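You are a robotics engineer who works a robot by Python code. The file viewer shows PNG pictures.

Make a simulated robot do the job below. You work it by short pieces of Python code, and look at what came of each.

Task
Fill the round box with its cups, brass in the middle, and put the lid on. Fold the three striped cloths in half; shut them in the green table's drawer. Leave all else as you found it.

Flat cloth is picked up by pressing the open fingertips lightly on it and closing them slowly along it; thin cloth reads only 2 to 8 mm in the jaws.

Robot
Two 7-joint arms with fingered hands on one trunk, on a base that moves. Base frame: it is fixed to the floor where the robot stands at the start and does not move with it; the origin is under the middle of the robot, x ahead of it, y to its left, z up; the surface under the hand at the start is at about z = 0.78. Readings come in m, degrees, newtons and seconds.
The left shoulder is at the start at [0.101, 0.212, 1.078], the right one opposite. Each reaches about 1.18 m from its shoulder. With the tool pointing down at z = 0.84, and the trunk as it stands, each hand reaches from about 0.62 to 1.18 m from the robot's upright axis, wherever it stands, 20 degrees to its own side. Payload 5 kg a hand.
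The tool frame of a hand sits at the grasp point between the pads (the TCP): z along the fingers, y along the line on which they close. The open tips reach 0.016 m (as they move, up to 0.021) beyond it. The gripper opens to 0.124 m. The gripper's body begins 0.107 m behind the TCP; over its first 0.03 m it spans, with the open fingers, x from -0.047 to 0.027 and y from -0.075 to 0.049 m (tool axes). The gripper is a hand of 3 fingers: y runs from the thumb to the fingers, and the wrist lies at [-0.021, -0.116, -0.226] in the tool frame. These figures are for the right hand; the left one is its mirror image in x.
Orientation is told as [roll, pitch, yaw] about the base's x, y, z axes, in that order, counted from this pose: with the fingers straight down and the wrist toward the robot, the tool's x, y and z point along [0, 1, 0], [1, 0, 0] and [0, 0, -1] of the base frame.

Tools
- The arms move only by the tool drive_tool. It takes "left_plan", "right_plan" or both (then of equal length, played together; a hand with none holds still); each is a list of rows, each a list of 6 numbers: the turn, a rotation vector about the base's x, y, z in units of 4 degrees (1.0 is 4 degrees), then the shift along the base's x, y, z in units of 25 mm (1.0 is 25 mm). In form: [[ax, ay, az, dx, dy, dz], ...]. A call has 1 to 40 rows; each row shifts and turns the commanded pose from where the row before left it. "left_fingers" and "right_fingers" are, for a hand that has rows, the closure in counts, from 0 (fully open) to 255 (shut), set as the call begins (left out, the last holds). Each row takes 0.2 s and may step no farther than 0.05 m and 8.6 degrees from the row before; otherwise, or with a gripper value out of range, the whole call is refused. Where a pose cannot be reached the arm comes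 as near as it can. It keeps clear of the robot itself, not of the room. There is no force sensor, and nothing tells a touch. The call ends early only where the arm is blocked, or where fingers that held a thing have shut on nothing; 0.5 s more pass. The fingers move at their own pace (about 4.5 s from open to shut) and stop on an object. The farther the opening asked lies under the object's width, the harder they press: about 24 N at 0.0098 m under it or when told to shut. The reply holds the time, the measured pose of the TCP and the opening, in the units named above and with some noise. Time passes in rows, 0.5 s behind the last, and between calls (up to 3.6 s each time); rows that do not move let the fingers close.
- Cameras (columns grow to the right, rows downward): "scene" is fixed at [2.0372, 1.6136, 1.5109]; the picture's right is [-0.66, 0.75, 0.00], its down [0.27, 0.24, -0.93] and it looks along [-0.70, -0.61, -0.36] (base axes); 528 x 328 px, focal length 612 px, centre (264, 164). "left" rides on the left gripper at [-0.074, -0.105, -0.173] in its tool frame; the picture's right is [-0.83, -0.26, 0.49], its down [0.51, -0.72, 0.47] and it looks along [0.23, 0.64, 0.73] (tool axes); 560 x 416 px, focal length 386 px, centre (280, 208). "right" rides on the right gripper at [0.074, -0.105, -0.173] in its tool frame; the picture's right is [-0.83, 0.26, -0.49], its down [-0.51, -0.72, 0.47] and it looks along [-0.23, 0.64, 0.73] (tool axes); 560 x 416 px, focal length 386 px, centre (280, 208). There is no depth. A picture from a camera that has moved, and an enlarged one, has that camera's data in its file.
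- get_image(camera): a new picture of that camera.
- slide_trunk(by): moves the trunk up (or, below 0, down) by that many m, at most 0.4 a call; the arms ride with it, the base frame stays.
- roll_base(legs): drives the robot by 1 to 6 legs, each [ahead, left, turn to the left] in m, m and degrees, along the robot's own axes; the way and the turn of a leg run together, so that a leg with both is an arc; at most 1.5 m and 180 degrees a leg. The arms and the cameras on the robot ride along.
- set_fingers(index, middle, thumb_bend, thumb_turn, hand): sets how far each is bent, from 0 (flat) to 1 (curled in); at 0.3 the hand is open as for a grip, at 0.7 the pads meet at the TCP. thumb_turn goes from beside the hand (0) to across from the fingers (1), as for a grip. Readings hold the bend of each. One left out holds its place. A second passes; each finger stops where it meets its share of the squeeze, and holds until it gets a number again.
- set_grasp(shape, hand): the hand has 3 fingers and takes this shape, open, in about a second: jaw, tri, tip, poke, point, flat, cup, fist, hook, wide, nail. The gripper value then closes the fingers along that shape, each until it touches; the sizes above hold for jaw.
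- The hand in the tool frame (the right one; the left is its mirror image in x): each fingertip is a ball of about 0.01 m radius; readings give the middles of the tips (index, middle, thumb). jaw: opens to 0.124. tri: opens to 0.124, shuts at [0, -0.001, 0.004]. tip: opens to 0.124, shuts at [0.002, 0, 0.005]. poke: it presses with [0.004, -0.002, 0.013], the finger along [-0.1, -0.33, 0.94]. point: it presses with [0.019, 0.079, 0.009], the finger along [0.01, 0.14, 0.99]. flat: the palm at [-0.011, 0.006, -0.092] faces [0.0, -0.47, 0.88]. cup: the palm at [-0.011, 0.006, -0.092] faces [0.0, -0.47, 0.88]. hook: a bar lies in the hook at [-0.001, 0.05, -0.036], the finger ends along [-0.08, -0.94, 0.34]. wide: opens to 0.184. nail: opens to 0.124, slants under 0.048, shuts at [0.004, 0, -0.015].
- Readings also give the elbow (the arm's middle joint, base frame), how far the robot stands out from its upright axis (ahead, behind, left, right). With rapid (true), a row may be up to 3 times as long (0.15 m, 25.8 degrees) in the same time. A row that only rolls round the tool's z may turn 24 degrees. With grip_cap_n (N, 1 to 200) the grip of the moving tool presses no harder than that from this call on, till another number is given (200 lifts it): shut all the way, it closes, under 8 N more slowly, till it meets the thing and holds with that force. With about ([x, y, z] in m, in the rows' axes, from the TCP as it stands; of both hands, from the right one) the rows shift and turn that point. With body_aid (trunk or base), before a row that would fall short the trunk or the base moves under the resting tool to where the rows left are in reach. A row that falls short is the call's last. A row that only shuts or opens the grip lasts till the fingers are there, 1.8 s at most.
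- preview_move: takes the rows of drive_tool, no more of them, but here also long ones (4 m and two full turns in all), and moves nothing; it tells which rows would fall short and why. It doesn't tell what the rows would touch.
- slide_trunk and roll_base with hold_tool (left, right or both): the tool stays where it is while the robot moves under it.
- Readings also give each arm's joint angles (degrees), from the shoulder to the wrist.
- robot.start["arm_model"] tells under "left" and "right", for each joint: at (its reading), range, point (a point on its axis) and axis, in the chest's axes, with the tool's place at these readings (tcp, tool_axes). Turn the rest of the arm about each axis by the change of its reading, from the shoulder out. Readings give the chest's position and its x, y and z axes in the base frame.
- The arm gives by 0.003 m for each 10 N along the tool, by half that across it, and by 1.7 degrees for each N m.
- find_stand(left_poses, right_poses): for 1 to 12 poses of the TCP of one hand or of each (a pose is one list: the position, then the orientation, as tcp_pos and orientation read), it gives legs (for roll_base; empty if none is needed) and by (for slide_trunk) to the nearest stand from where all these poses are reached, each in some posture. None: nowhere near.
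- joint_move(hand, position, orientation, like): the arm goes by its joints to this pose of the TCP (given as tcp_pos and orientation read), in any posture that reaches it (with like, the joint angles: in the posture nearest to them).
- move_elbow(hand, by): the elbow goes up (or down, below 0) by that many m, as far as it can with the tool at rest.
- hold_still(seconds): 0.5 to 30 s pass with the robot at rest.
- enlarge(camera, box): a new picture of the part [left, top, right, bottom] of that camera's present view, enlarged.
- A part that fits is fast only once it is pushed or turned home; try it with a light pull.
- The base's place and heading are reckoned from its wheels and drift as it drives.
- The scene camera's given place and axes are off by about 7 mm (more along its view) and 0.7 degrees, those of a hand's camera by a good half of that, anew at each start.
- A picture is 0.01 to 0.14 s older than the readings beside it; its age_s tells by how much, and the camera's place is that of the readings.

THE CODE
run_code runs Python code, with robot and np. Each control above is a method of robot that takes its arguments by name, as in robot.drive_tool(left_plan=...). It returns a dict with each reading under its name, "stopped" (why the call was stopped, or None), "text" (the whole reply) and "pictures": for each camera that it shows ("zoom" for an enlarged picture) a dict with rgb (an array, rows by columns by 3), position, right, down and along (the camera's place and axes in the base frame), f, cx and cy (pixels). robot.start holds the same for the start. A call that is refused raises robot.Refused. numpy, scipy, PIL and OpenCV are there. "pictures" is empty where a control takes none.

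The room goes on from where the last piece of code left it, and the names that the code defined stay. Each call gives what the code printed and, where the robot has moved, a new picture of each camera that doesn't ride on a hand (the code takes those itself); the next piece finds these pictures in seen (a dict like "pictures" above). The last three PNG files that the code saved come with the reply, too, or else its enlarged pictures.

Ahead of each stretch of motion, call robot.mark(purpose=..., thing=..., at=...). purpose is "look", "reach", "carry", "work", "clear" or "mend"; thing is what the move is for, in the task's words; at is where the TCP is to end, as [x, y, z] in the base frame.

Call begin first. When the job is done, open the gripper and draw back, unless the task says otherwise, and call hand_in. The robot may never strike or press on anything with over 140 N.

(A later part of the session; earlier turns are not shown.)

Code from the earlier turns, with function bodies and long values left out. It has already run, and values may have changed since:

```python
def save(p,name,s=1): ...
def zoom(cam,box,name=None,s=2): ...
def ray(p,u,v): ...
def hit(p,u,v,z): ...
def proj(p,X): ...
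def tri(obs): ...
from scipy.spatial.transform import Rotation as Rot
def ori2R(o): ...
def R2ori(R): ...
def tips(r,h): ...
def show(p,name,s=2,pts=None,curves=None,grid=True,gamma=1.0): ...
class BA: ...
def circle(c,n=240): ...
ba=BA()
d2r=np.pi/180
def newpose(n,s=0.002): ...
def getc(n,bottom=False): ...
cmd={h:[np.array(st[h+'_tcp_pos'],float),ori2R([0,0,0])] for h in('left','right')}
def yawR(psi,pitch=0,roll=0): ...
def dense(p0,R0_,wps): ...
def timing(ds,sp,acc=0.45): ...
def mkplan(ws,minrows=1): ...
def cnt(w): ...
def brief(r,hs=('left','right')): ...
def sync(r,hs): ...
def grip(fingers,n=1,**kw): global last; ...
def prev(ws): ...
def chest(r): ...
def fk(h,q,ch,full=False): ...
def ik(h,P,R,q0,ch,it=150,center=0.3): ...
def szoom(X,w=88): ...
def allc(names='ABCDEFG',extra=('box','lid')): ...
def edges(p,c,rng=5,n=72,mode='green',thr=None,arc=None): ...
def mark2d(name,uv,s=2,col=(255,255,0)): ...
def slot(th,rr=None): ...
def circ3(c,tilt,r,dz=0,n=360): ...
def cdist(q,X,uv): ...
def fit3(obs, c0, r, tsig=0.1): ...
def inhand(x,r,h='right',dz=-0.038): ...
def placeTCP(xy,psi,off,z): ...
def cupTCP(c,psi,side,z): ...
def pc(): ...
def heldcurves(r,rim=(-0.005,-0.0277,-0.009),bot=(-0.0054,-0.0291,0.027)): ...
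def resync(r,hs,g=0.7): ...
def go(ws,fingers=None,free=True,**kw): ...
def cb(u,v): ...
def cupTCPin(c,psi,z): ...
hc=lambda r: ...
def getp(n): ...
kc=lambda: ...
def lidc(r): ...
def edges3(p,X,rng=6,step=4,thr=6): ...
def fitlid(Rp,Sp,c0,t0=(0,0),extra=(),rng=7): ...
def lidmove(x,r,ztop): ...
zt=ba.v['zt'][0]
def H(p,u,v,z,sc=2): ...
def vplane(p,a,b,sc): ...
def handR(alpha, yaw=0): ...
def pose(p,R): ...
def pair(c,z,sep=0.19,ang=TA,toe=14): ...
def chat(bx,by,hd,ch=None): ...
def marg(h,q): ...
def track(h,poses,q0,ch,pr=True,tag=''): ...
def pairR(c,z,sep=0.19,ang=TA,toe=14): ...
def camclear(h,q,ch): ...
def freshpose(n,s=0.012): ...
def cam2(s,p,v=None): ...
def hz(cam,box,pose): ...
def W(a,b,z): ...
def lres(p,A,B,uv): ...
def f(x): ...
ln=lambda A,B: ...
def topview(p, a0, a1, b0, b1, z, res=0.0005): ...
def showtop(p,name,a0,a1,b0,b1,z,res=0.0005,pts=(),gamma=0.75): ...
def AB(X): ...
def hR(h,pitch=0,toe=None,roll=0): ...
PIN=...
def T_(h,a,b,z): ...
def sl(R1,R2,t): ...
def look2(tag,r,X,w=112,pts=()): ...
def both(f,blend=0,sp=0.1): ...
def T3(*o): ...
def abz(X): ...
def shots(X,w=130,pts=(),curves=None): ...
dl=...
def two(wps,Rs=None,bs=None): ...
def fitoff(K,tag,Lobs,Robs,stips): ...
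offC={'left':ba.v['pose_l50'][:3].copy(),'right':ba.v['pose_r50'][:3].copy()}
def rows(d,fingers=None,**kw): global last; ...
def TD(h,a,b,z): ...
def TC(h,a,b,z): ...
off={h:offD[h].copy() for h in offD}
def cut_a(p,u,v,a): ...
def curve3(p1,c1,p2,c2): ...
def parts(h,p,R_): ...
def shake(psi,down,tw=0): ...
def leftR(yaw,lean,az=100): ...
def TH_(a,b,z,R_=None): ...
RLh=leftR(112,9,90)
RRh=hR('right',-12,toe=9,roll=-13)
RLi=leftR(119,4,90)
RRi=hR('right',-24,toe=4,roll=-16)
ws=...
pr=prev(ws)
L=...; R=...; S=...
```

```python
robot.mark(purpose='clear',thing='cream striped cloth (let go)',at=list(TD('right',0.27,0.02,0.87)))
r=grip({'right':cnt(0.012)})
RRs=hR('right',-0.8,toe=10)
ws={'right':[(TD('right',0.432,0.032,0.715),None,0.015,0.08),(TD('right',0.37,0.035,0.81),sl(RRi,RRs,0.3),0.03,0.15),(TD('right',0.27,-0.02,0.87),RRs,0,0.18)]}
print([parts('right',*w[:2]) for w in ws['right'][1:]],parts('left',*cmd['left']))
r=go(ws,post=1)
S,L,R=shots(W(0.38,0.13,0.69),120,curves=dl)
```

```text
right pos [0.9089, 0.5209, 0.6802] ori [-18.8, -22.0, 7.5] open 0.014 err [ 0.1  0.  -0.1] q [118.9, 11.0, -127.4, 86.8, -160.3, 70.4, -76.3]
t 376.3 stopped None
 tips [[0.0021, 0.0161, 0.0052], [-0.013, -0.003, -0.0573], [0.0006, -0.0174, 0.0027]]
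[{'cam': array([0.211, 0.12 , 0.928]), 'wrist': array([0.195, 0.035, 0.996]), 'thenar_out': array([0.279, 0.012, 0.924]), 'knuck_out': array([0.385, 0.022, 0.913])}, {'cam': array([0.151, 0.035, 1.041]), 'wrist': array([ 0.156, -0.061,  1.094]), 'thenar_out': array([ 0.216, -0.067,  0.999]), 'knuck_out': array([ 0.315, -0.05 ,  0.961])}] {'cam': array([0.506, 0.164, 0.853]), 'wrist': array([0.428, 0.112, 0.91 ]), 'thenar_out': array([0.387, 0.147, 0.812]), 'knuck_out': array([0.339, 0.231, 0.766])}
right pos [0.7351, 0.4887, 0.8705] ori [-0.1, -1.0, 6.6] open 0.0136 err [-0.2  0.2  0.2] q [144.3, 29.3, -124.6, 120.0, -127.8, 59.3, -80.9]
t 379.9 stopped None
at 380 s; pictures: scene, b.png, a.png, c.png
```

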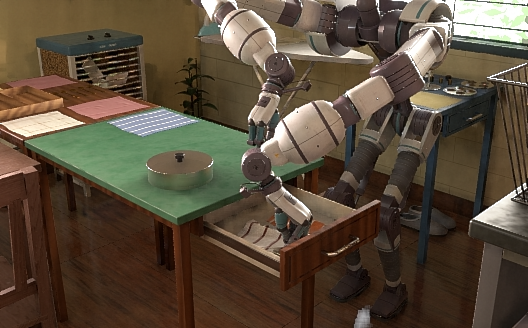

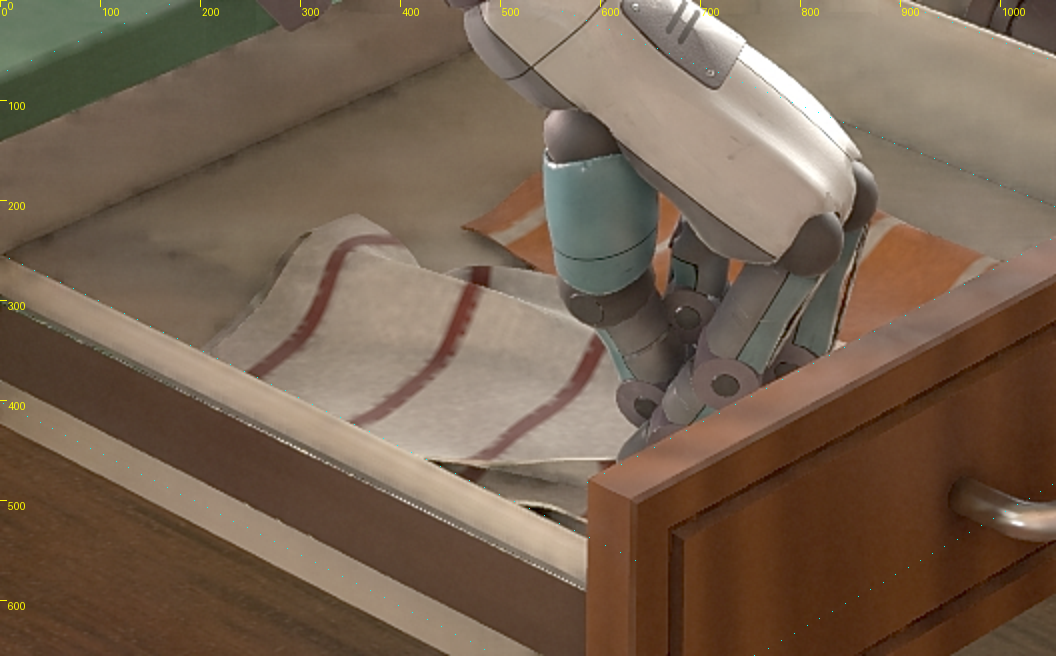

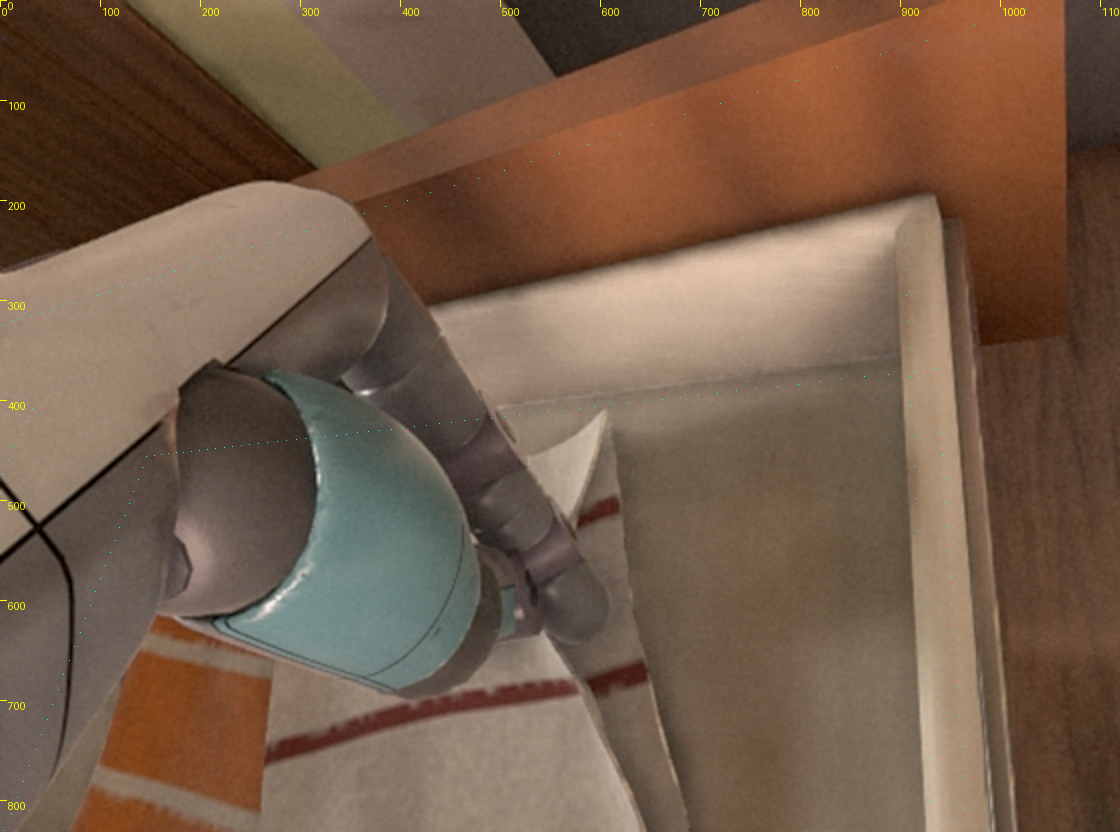

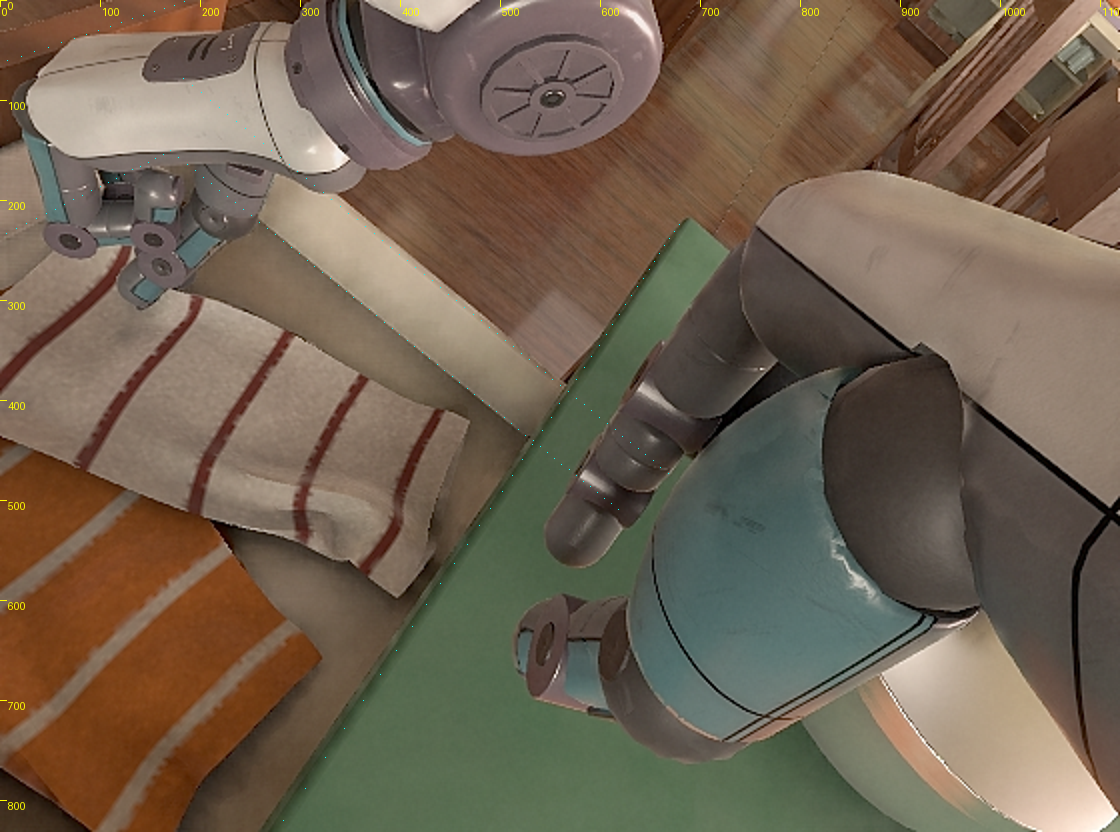

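```python
zax=cmd['left'][1][:,2]
angs=[0,8,17,19,19,19,17,10,0]
lp=[[*(zax*a_/4),0,0,0] for a_ in angs]
wts=np.array([1,3,4,4,4,4,3,2,1.]); wts/=wts.sum()
dR=W(0.24,-0.11,0.875)-W(0.27,-0.02,0.87)
rp=[[0,0,0,*(dR*w_/0.025)] for w_ in wts]
pr=robot.preview_move(left_plan=lp,right_plan=rp); print(pr['text'])
if 'every row is in reach' in pr['text']:
    r=robot.drive_tool(left_plan=lp,right_plan=rp,left_fingers=cnt(0.016)); last=r
    cmd['left'][1]=Rot.from_rotvec(zax*sum(angs)*d2r).as_matrix()@cmd['left'][1]; cmd['right'][0]=cmd['right'][0]+dR
    brief(r,['left','right']); print(r['left_fingertips'])
    if r['stopped']: sync(r,['left','right'])
    S,L,R=shots(W(0.38,0.13,0.69),120,curves=dl)
```

```text
every row is in reach
left fingertips at the last pose, as now bent (base frame): [[0.86, 0.703, 0.681], [0.867, 0.728, 0.75], [0.872, 0.72, 0.68]]
right fingertips at the last pose, as now bent (base frame): [[0.715, 0.404, 0.871], [0.696, 0.387, 0.932], [0.682, 0.399, 0.872]]
left pos [0.8697, 0.7104, 0.6793] ori [-3.8, 0.7, 6.3] open 0.0168 err [-0.3 -0.1 -0.3] q [122.3, 42.9, -123.1, 95.0, 42.1, -43.4, 90.7]
right pos [0.6997, 0.4008, 0.8755] ori [-0.1, -0.9, 6.6] open 0.0136 err [0.1 0.1 0.1] q [144.5, 42.8, -125.1, 128.3, -131.4, 60.4, -86.4]
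t 382.2 stopped None
[[-0.002, 0.017, 0.0051], [0.0129, -0.0042, -0.0558], [0.0001, -0.0188, 0.0039]]
at 382 s; pictures: scene, b.png, a.png, c.png
```

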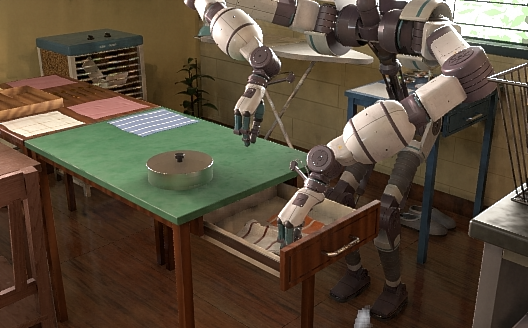

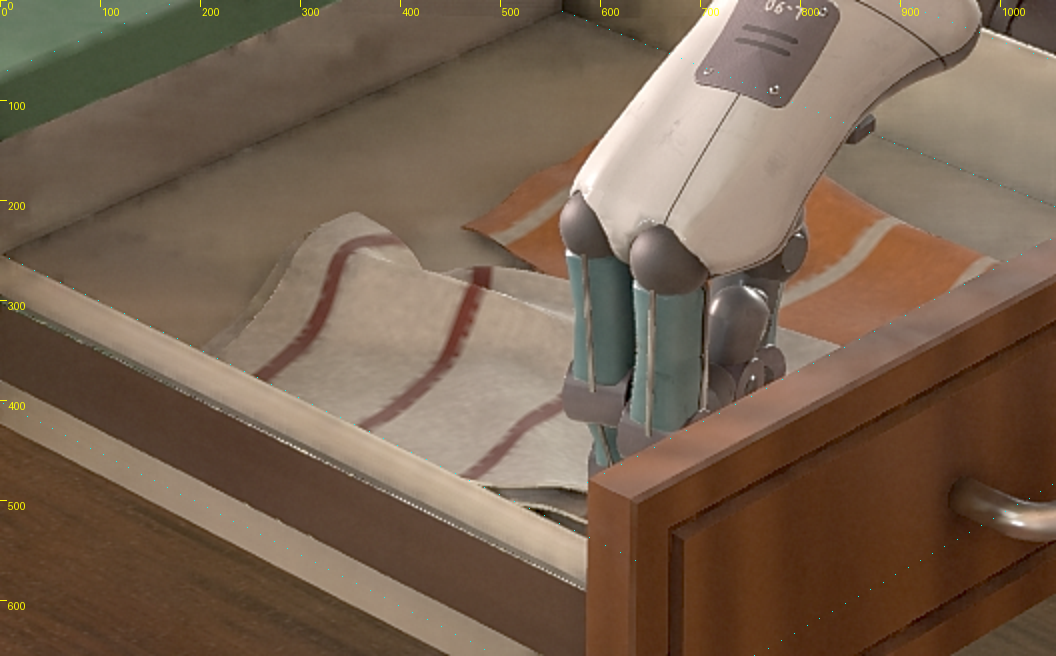

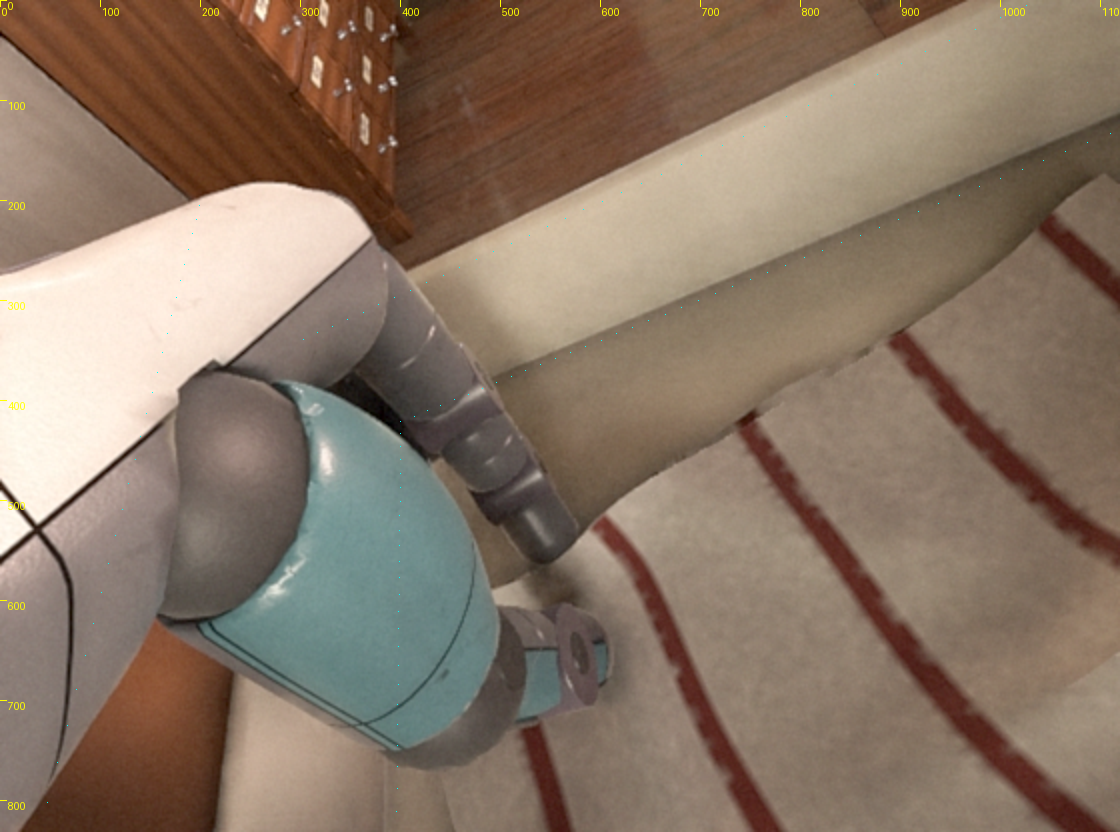

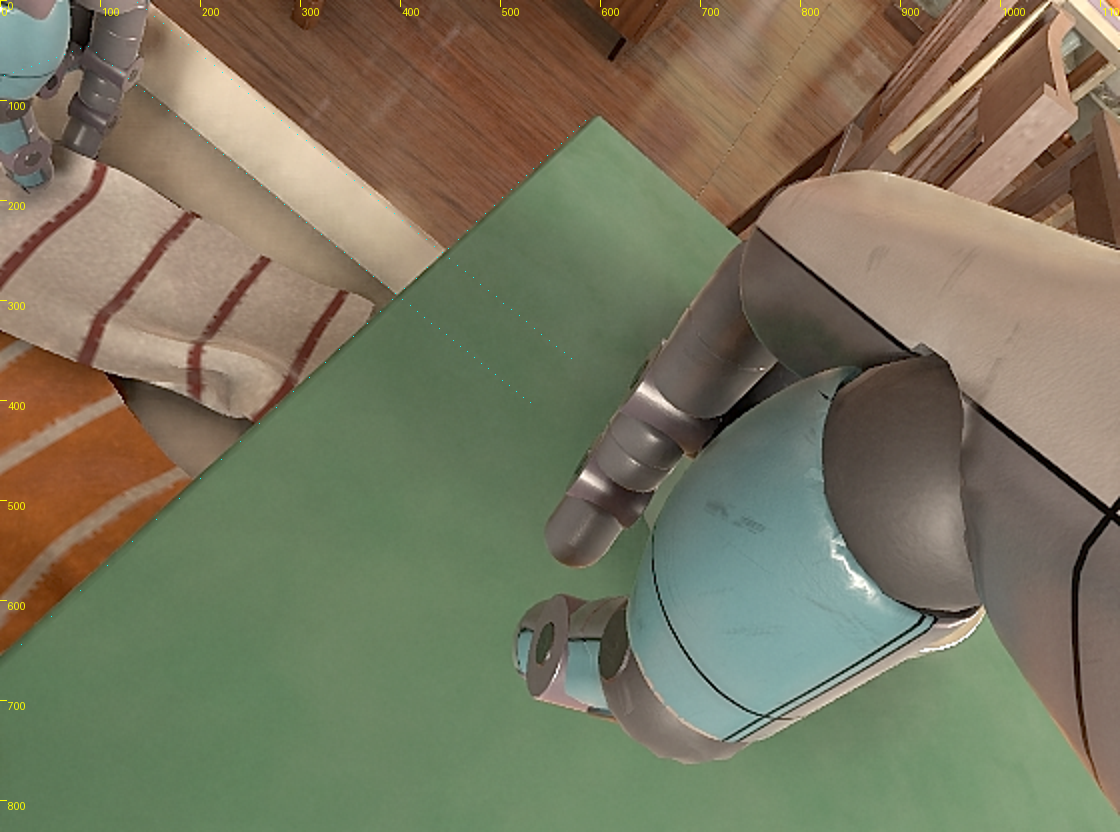

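```python
robot.mark(purpose='clear',thing='cream striped cloth (draw back out of the drawer)',at=list(TD('left',0.28,0.19,0.87)))
r=go({'left':[(TD('left',0.389,0.208,0.76),None,0.04,0.12),(TD('left',0.28,0.195,0.87),hR('left',-0.8),0,0.2)]},post=1)
S,L,R=shots(W(0.33,0.12,0.68),130,curves=dl)
showtop(L,'c.png',0.15,0.49,-0.05,0.29,0.664)
```

```text
left pos [0.7591, 0.7051, 0.8723] ori [0.2, -1.1, -13.6] open 0.0172 err [ 0.2  0.5 -0.4] q [142.2, 58.0, -122.5, 120.3, 55.2, -49.1, 64.6]
t 384.7 stopped None
at 385 s; pictures: scene, b.png, a.png, c.png
```

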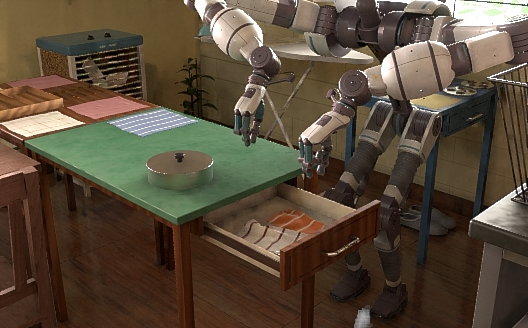

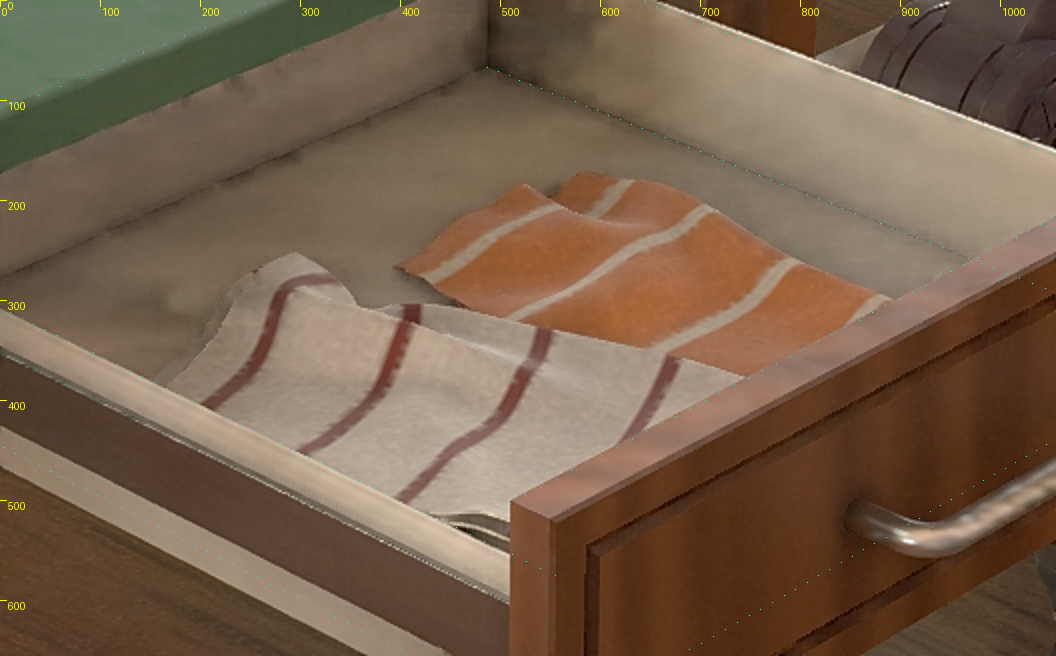

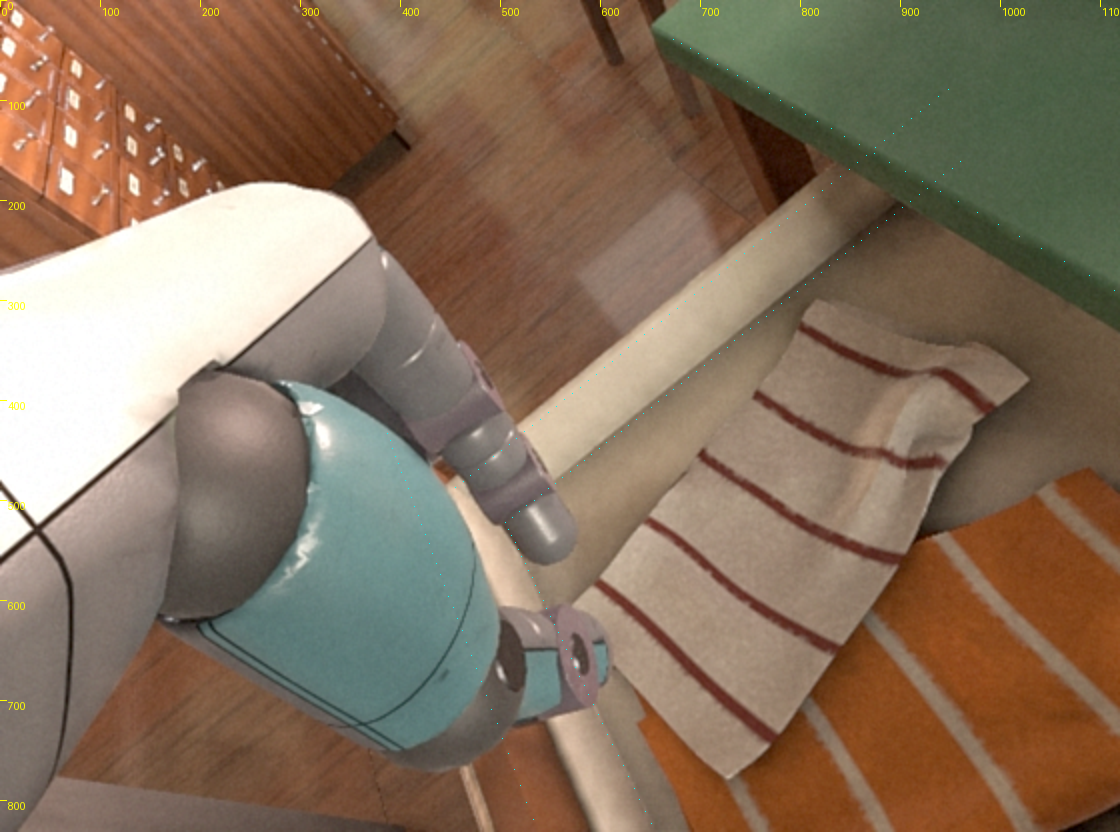

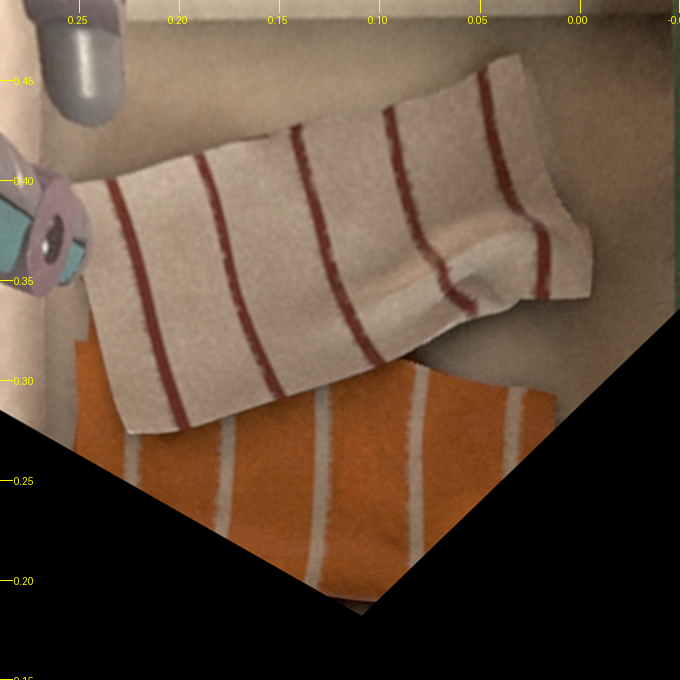

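```python
RB={h:hR(h,-0.8) for h in ('left','right')}
ws={'left':[(TD('left',0.19,0.0,0.872),RB['left'],0.1,0.25),(TC('left',0.14,-0.347,0.86),RB['left'],0,0.25)],
    'right':[(TD('right',0.185,-0.25,0.872),RB['right'],0.05,0.25),(TC('right',0.136,-0.526,0.86),RB['right'],0,0.25)]}
pr=prev(ws)
for h in ws: _=track(h,[(w[0],w[1]) for w in ws[h]]+[(TC(h,0.2,-0.347 if h=='left' else -0.526,0.79),RB[h])],last[h+'_joint angles'],chest(last))
S=szoom(W(0.157,-0.745,zt),130); showtop(S,'b.png',-0.03,0.35,-0.95,-0.58,zt+0.002,pts=list(PIN['bl'].values()))
```

```text
every row is in reach
left fingertips at the last pose, as now bent (base frame): [[0.608, 0.17, 0.86], [0.59, 0.189, 0.921], [0.573, 0.18, 0.862]]
right fingertips at the last pose, as now bent (base frame): [[0.585, -0.004, 0.855], [0.566, -0.021, 0.917], [0.552, -0.009, 0.857]]
   left [0.66 0.52 0.87] [117  43 -93 132  45 -80  80] e0.000 0 m12:j4 elbow [0.51 1.   1.12]
   left [0.59 0.18 0.86] [117  -3 -95 108  46 -93  97] e0.000 0 m20:j2 elbow [0.61 0.65 1.11]
   left [0.65 0.17 0.79] [111  -2 -97  99  40 -85  92] e0.000 0 m21:j2 elbow [0.6  0.66 1.06]
   right [0.64 0.26 0.87] [ 116   72  -92  138 -133   69 -112] e0.000 0 m6:j4 elbow [ 0.31 -0.16  1.14]
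   right [ 0.57 -0.01  0.86] [ 105  104  -86  128 -112   42 -153] e0.000 0 m15:j4 elbow [ 0.05 -0.19  1.19]
   right [ 0.63 -0.01  0.79] [  97   94  -85  119 -119   37 -148] e0.000 0 m23:j7 elbow [ 0.13 -0.19  1.16]
at 385 s; pictures: scene, b.png
```

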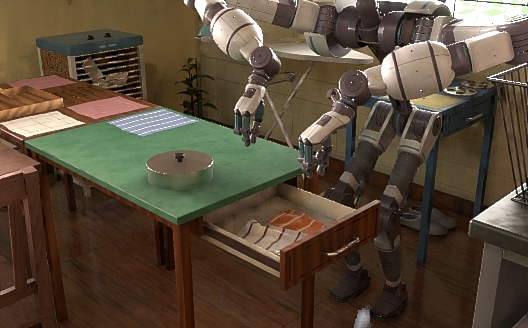

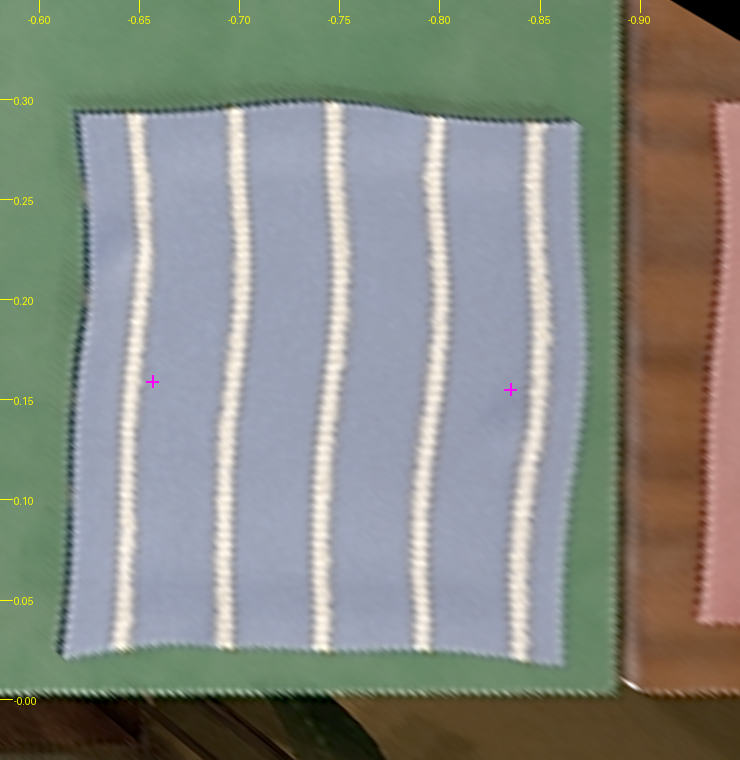

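```python
robot.mark(purpose='reach',thing='blue striped cloth',at=list(W(*PIN['bl']['right'],0.793)))
try:
    r=robot.set_grasp(shape='jaw',hand='both')
except robot.Refused as e:
    print('refused:',e)
    r=robot.set_grasp(shape='jaw',hand='left'); r=robot.set_grasp(shape='jaw',hand='right')
last=r; print(r['left_shape'],r['right_shape'])
r=go(ws,{h:cnt(0.082) for h in ws})
off={h:offC[h].copy() for h in offC}
if not r['stopped']:
    r=robot.roll_base(legs=[[0.002,-0.31,0]]); last=r; print(r['text']); sync(r,['left','right'])
    print({h:abz(cmd[h][0]+off[h]) for h in cmd})
    CB=[W(0.022,-0.61,zt+0.002),W(0.294,-0.618,zt+0.002),W(0.289,-0.87,zt+0.002),W(0.018,-0.862,zt+0.002)]
    KB=look2('B',r,W(0.157,-0.745,0.82),130,pts=CB)
```

```text
refused: no such shape or hand
jaw jaw
left pos [0.5909, 0.1758, 0.865] ori [0.2, -1.1, -13.6] open 0.0812 err [-0.6  0.   0.5] q [124.8, -3.7, -100.6, 107.8, 51.3, -86.6, 103.0]
right pos [0.5689, -0.0071, 0.8602] ori [0.2, -0.9, 6.3] open 0.0812 err [-0.6  0.2  0.3] q [143.0, 106.5, -117.3, 128.4, -112.0, 51.7, -158.5]
t 390.2 stopped None
clock: 393.4
left_tcp_pos: [0.5887, -0.1425, 0.8643]
left_orientation: [0.3, -1.1, -13.8]
left_opening: 0.0812
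left_shape: jaw
left_bend: [0.44, 0.43, 0.44, 0.99]
left_fingertips: [[-0.0092, 0.0498, 0.0057], [0.0148, 0.051, 0.0048], [0.0003, -0.0521, 0.0029]]
left_joint angles: [124.8, -3.7, -100.6, 107.8, 51.3, -86.5, 103.1]
left_elbow: [0.6059, 0.3219, 1.173]
right_tcp_pos: [0.566, -0.3249, 0.8598]
right_orientation: [0.3, -0.9, 6.1]
right_opening: 0.0812
right_shape: jaw
right_bend: [0.43, 0.43, 0.44, 0.99]
right_fingertips: [[0.0083, 0.051, 0.0048], [-0.0163, 0.0512, 0.0049], [0.0003, -0.0527, 0.0024]]
right_joint angles: [143.0, 106.5, -117.3, 128.4, -112.0, 51.7, -158.5]
right_elbow: [0.03, -0.4978, 1.1081]
trunk travel left (down, up): [-0.353, 0.21]
robot x, y, heading: [0.0414, 0.1817, -0.6]
stands out: [0.64, 0.28, 0.28, 0.76]
chest position: [0.1123, 0.1796, 1.1706]
chest axes: [[0.8442, -0.0077, -0.5359], [0.0099, 1.0, 0.0012], [0.5359, -0.0063, 0.8443]]
{'left': array([ 0.1572, -0.6648,  0.8598]), 'right': array([ 0.1525, -0.8432,  0.8599])}
at 393 s; pictures: scene, a.png, c.png, b.png
```

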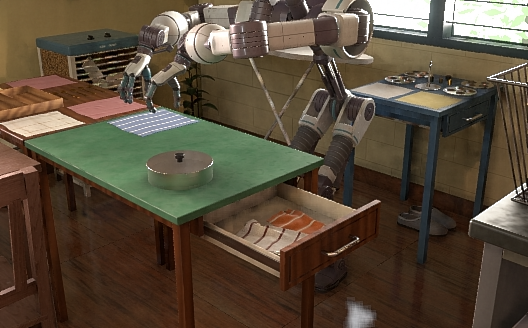

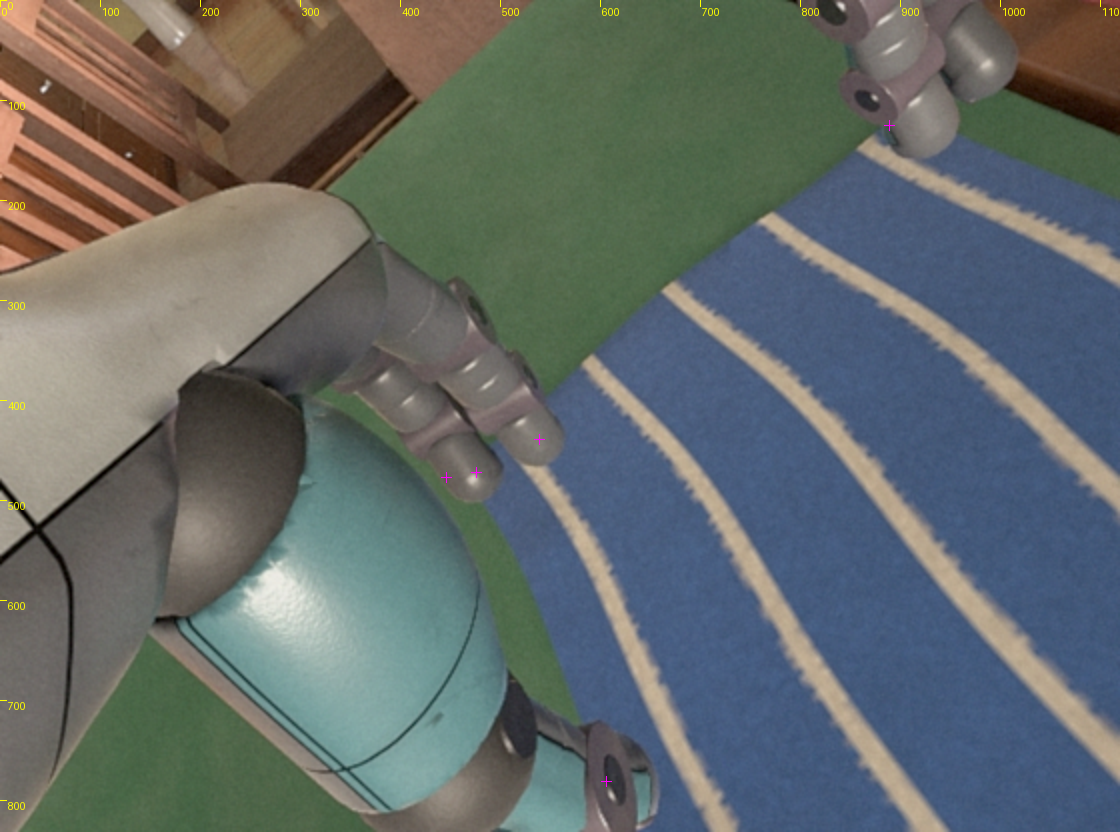

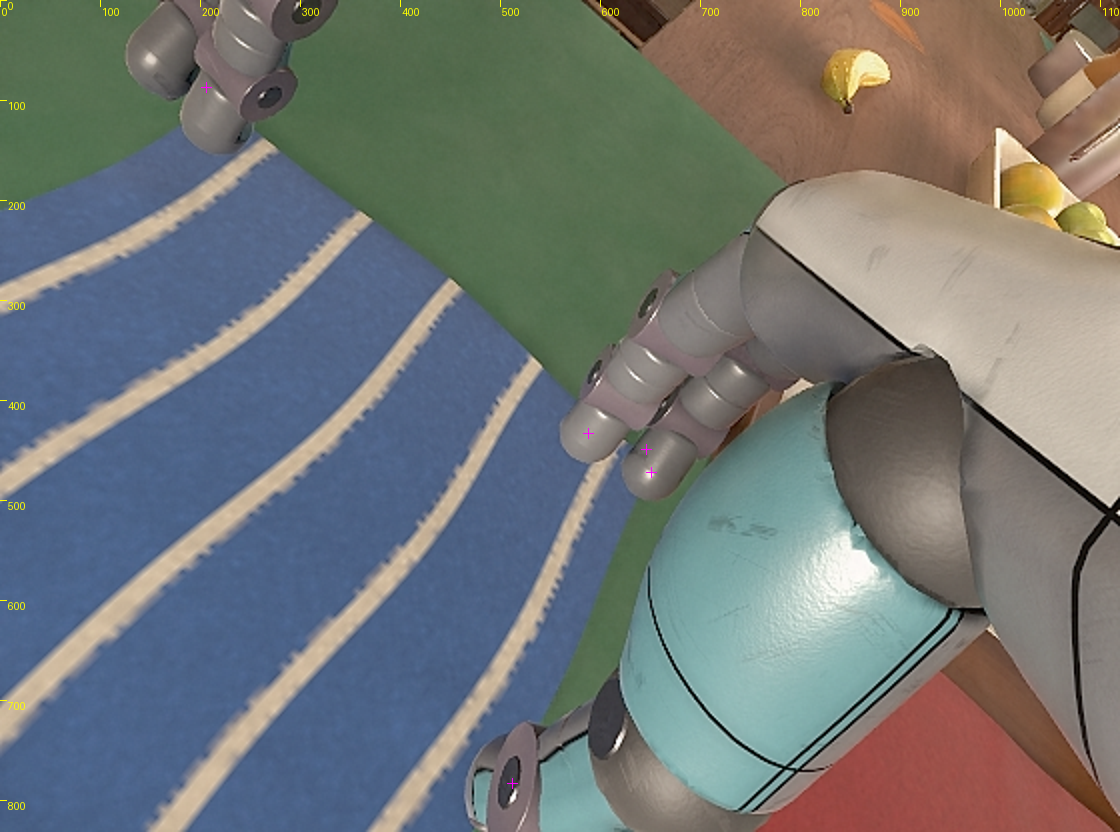

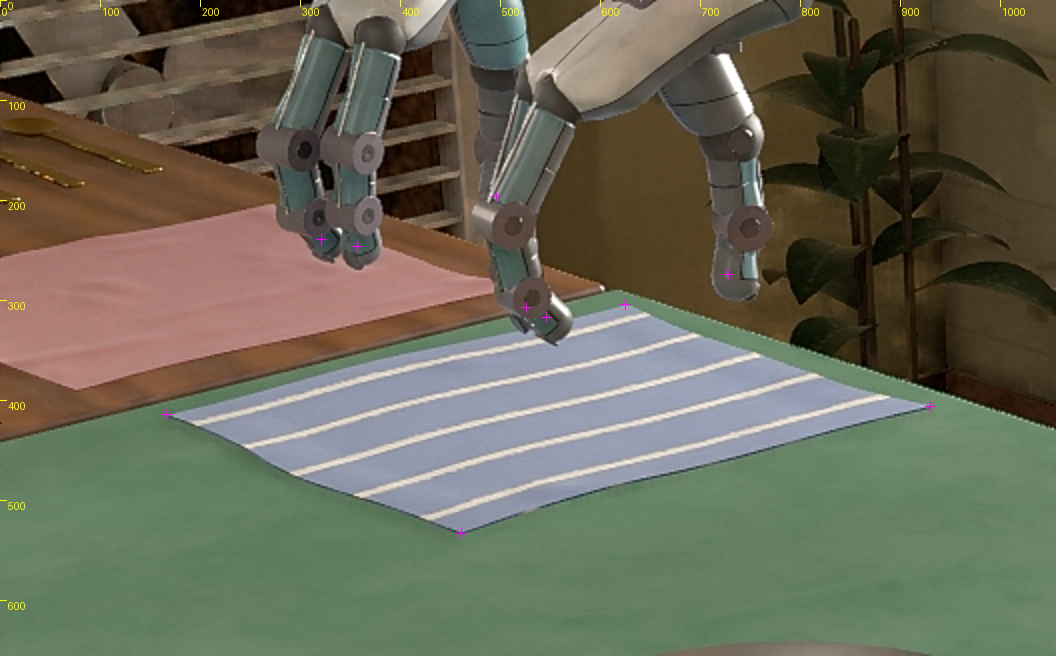

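```python
import inspect
S,L,R=shots(W(0.157,-0.74,zt),w=140)
```

```text
at 393 s; pictures: b.png, a.png, c.png
```

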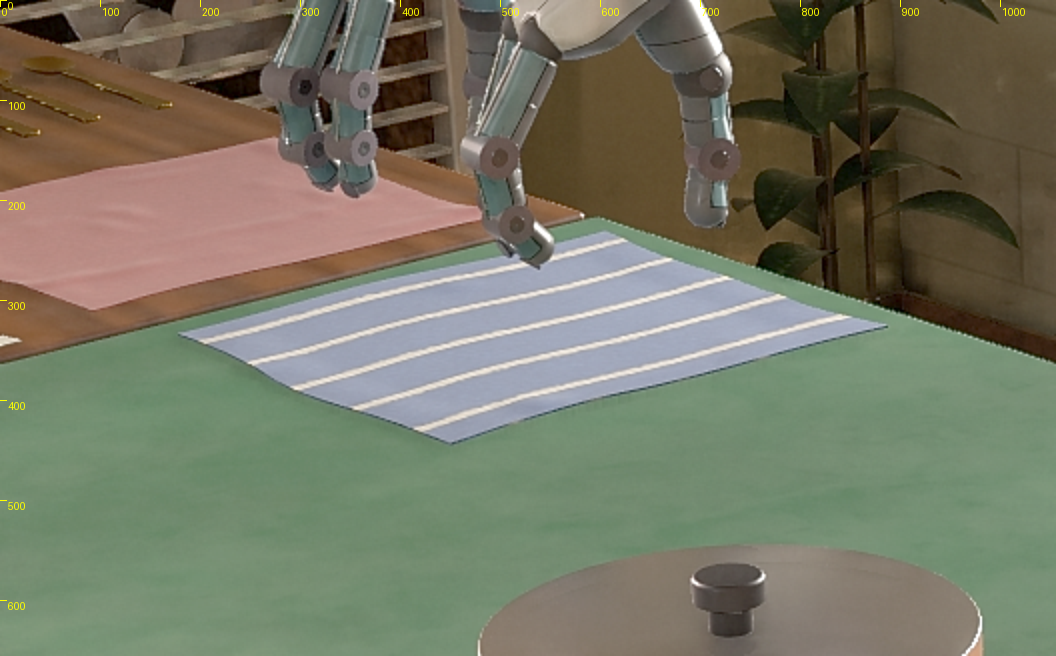

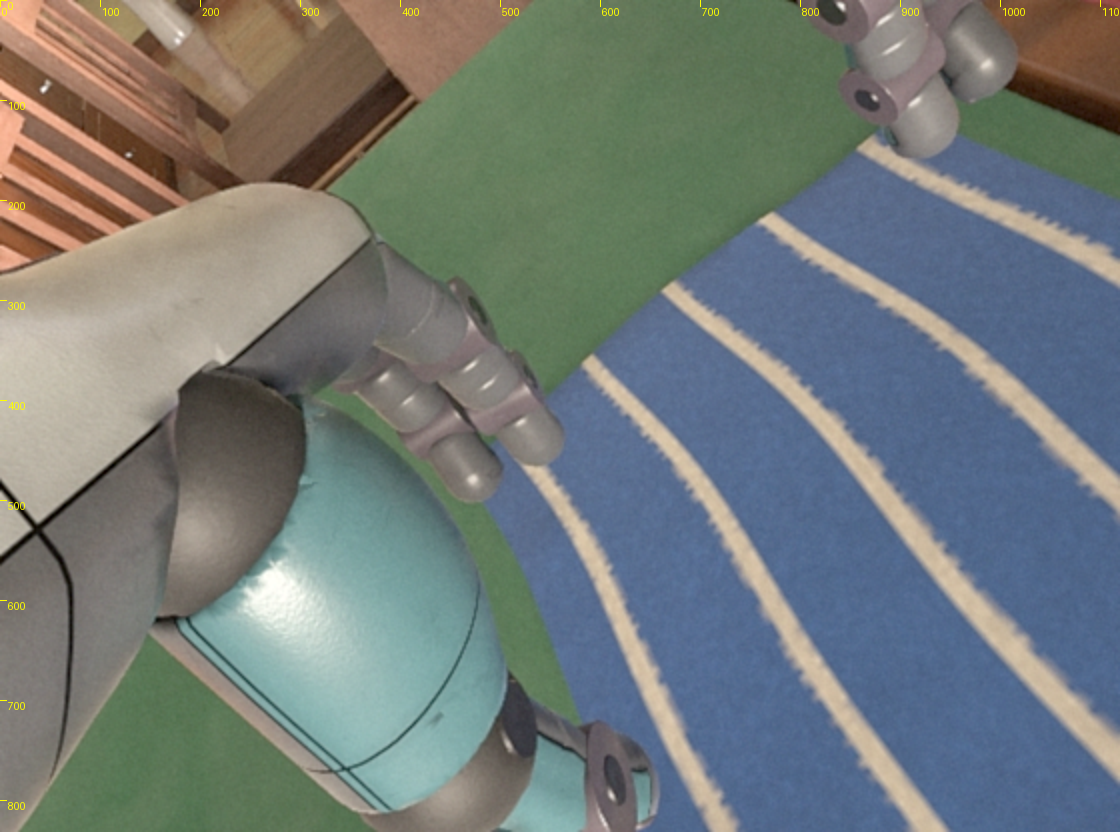

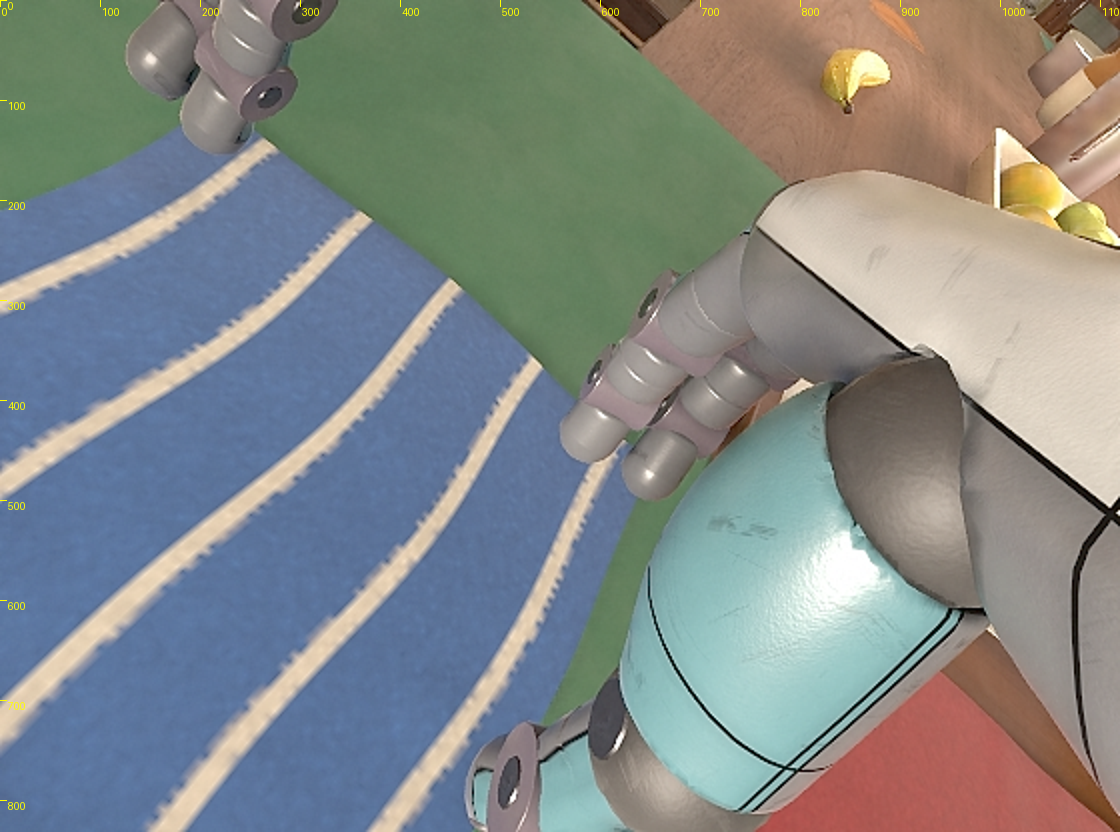

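```python
show(ba.cam(KB['scene']),'b.png',gamma=0.7)
sc=[(428,517),(360,495),(297,475),(248,446),(195,424)]
for z in (zt+0.001,zt+0.004):
    print([np.round(abz(H(KB['scene'],u,v,z)),4) for u,v in sc])
Lo={1:(590,358),2:(668,286),3:(765,215),4:(862,143)}
Ro={0:(268,143),1:(365,213),2:(454,282),3:(536,362)}
for i in range(5):
    o=[(KB['scene'],*sc[i])]
    if i in Lo: o.append((KB['left'],*Lo[i])); print(i,'L',np.round(abz(H(KB['left'],*Lo[i],zt+0.002)),4))
    if i in Ro: o.append((KB['right'],*Ro[i])); print(i,'R',np.round(abz(H(KB['right'],*Ro[i],zt+0.002)),4))
    X,er=T3(*o); print(i,np.round(abz(X),4),er)
```

```text
[array([ 0.2891, -0.6512,  0.7793]), array([ 0.2927, -0.7007,  0.7793]), array([ 0.2963, -0.7472,  0.7793]), array([ 0.2877, -0.802 ,  0.7793]), array([ 0.2863, -0.8505,  0.7793])]
[array([ 0.2941, -0.6437,  0.7823]), array([ 0.2976, -0.693 ,  0.7823]), array([ 0.3013, -0.7393,  0.7823]), array([ 0.2927, -0.7939,  0.7823]), array([ 0.2912, -0.8421,  0.7823])]
0 R [ 0.291  -0.6529  0.7803]
0 [ 0.2901 -0.6521  0.7797] [1.4 1.4]
1 L [ 0.2949 -0.7064  0.7803]
1 R [ 0.2948 -0.703   0.7803]
1 [ 0.2931 -0.7041  0.7803] [2.9 2.7 1.3]
2 L [ 0.299  -0.7547  0.7803]
2 R [ 0.2959 -0.7526  0.7803]
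2 [ 0.2959 -0.7526  0.78  ] [3.3 3.1 0.3]
3 L [ 0.2948 -0.8071  0.7803]
3 R [ 0.2885 -0.8044  0.7803]
3 [ 0.2889 -0.8042  0.7812] [3.1 3.8 0.9]
4 L [ 0.2912 -0.8572  0.7803]
4 [ 0.2867 -0.8538  0.781 ] [3.2 3.2]
at 393 s; pictures: b.png
```

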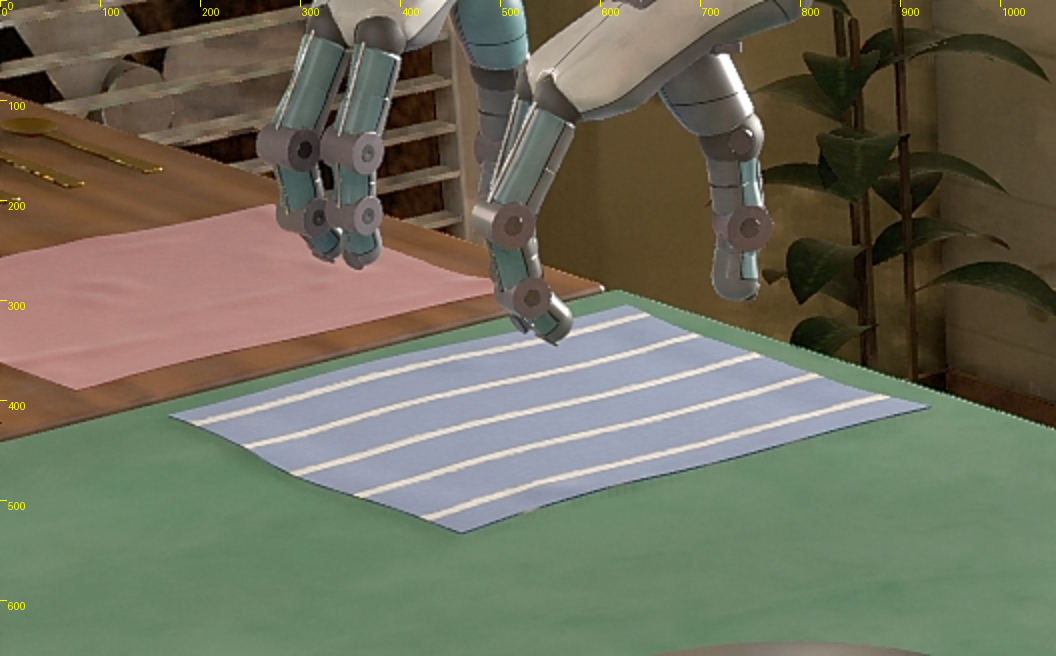

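```python
import linecache
ks=sorted([int(k[4:]) for k in linecache.cache if k.startswith('code') and k[4:].isdigit()])
Xs=[H(KB['scene'],u,v,zt+0.0015) for u,v in sc]
fitoff(KB,'B',[(Xs[i],*Lo[i]) for i in Lo],[(Xs[i],*Ro[i]) for i in Ro],[('left',2,735,277),('right',0,361,247)])
```

```text
p 2 rms 0.35
p 2 rms 1.07
p 2 rms 1.42
p 2 rms 0.30
p 2 rms 0.59
p 2 rms 0.38
p 2 rms 1.41
p 2 rms 0.15
t 2 rms 1.08
t 2 rms 0.28
left [-0.0038 -0.0035 -0.0053  0.0055  0.0029 -0.0026] [0.0016 0.0016 0.0012]
right [ 0.0037 -0.002   0.0001 -0.0013  0.0011  0.0037] [0.0013 0.0014 0.0011]
at 393 s; pictures: none, as the robot has not moved
```

```python
near=[(931,407),(888,397),(817,376),(757,354),(695,335),(648,315),(627,305)]
far=[(461,533)]+sc+[(169,415)]
for n_,f_ in zip(near,far):
    A=abz(H(KB['scene'],*n_,zt+0.0015)); B=abz(H(KB['scene'],*f_,zt+0.0015)); print(np.round(A[:2],4),np.round(B[:2],4),'mid',np.round((A+B)[:2]/2,4),'len',round(np.linalg.norm(A-B),4))
off={'left':np.array([-0.0045,-0.0045,-0.0045]),'right':np.array([0.0035,-0.0025,0.0001])}
offB={h:off[h].copy() for h in off}
```

```text
[ 0.021  -0.6111] [ 0.2927 -0.6202] mid [ 0.1569 -0.6156] len 0.2719
[ 0.0251 -0.6391] [ 0.29   -0.6499] mid [ 0.1576 -0.6445] len 0.2651
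[ 0.0273 -0.6918] [ 0.2935 -0.6994] mid [ 0.1604 -0.6956] len 0.2663
[ 0.0246 -0.7434] [ 0.2972 -0.7459] mid [ 0.1609 -0.7446] len 0.2726
[ 0.0258 -0.7929] [ 0.2885 -0.8006] mid [ 0.1571 -0.7968] len 0.2628
[ 0.0205 -0.8395] [ 0.2871 -0.8491] mid [ 0.1538 -0.8443] len 0.2668
[ 0.0169 -0.8623] [ 0.288  -0.8708] mid [ 0.1524 -0.8666] len 0.2712
at 393 s; pictures: none, as the robot has not moved
```

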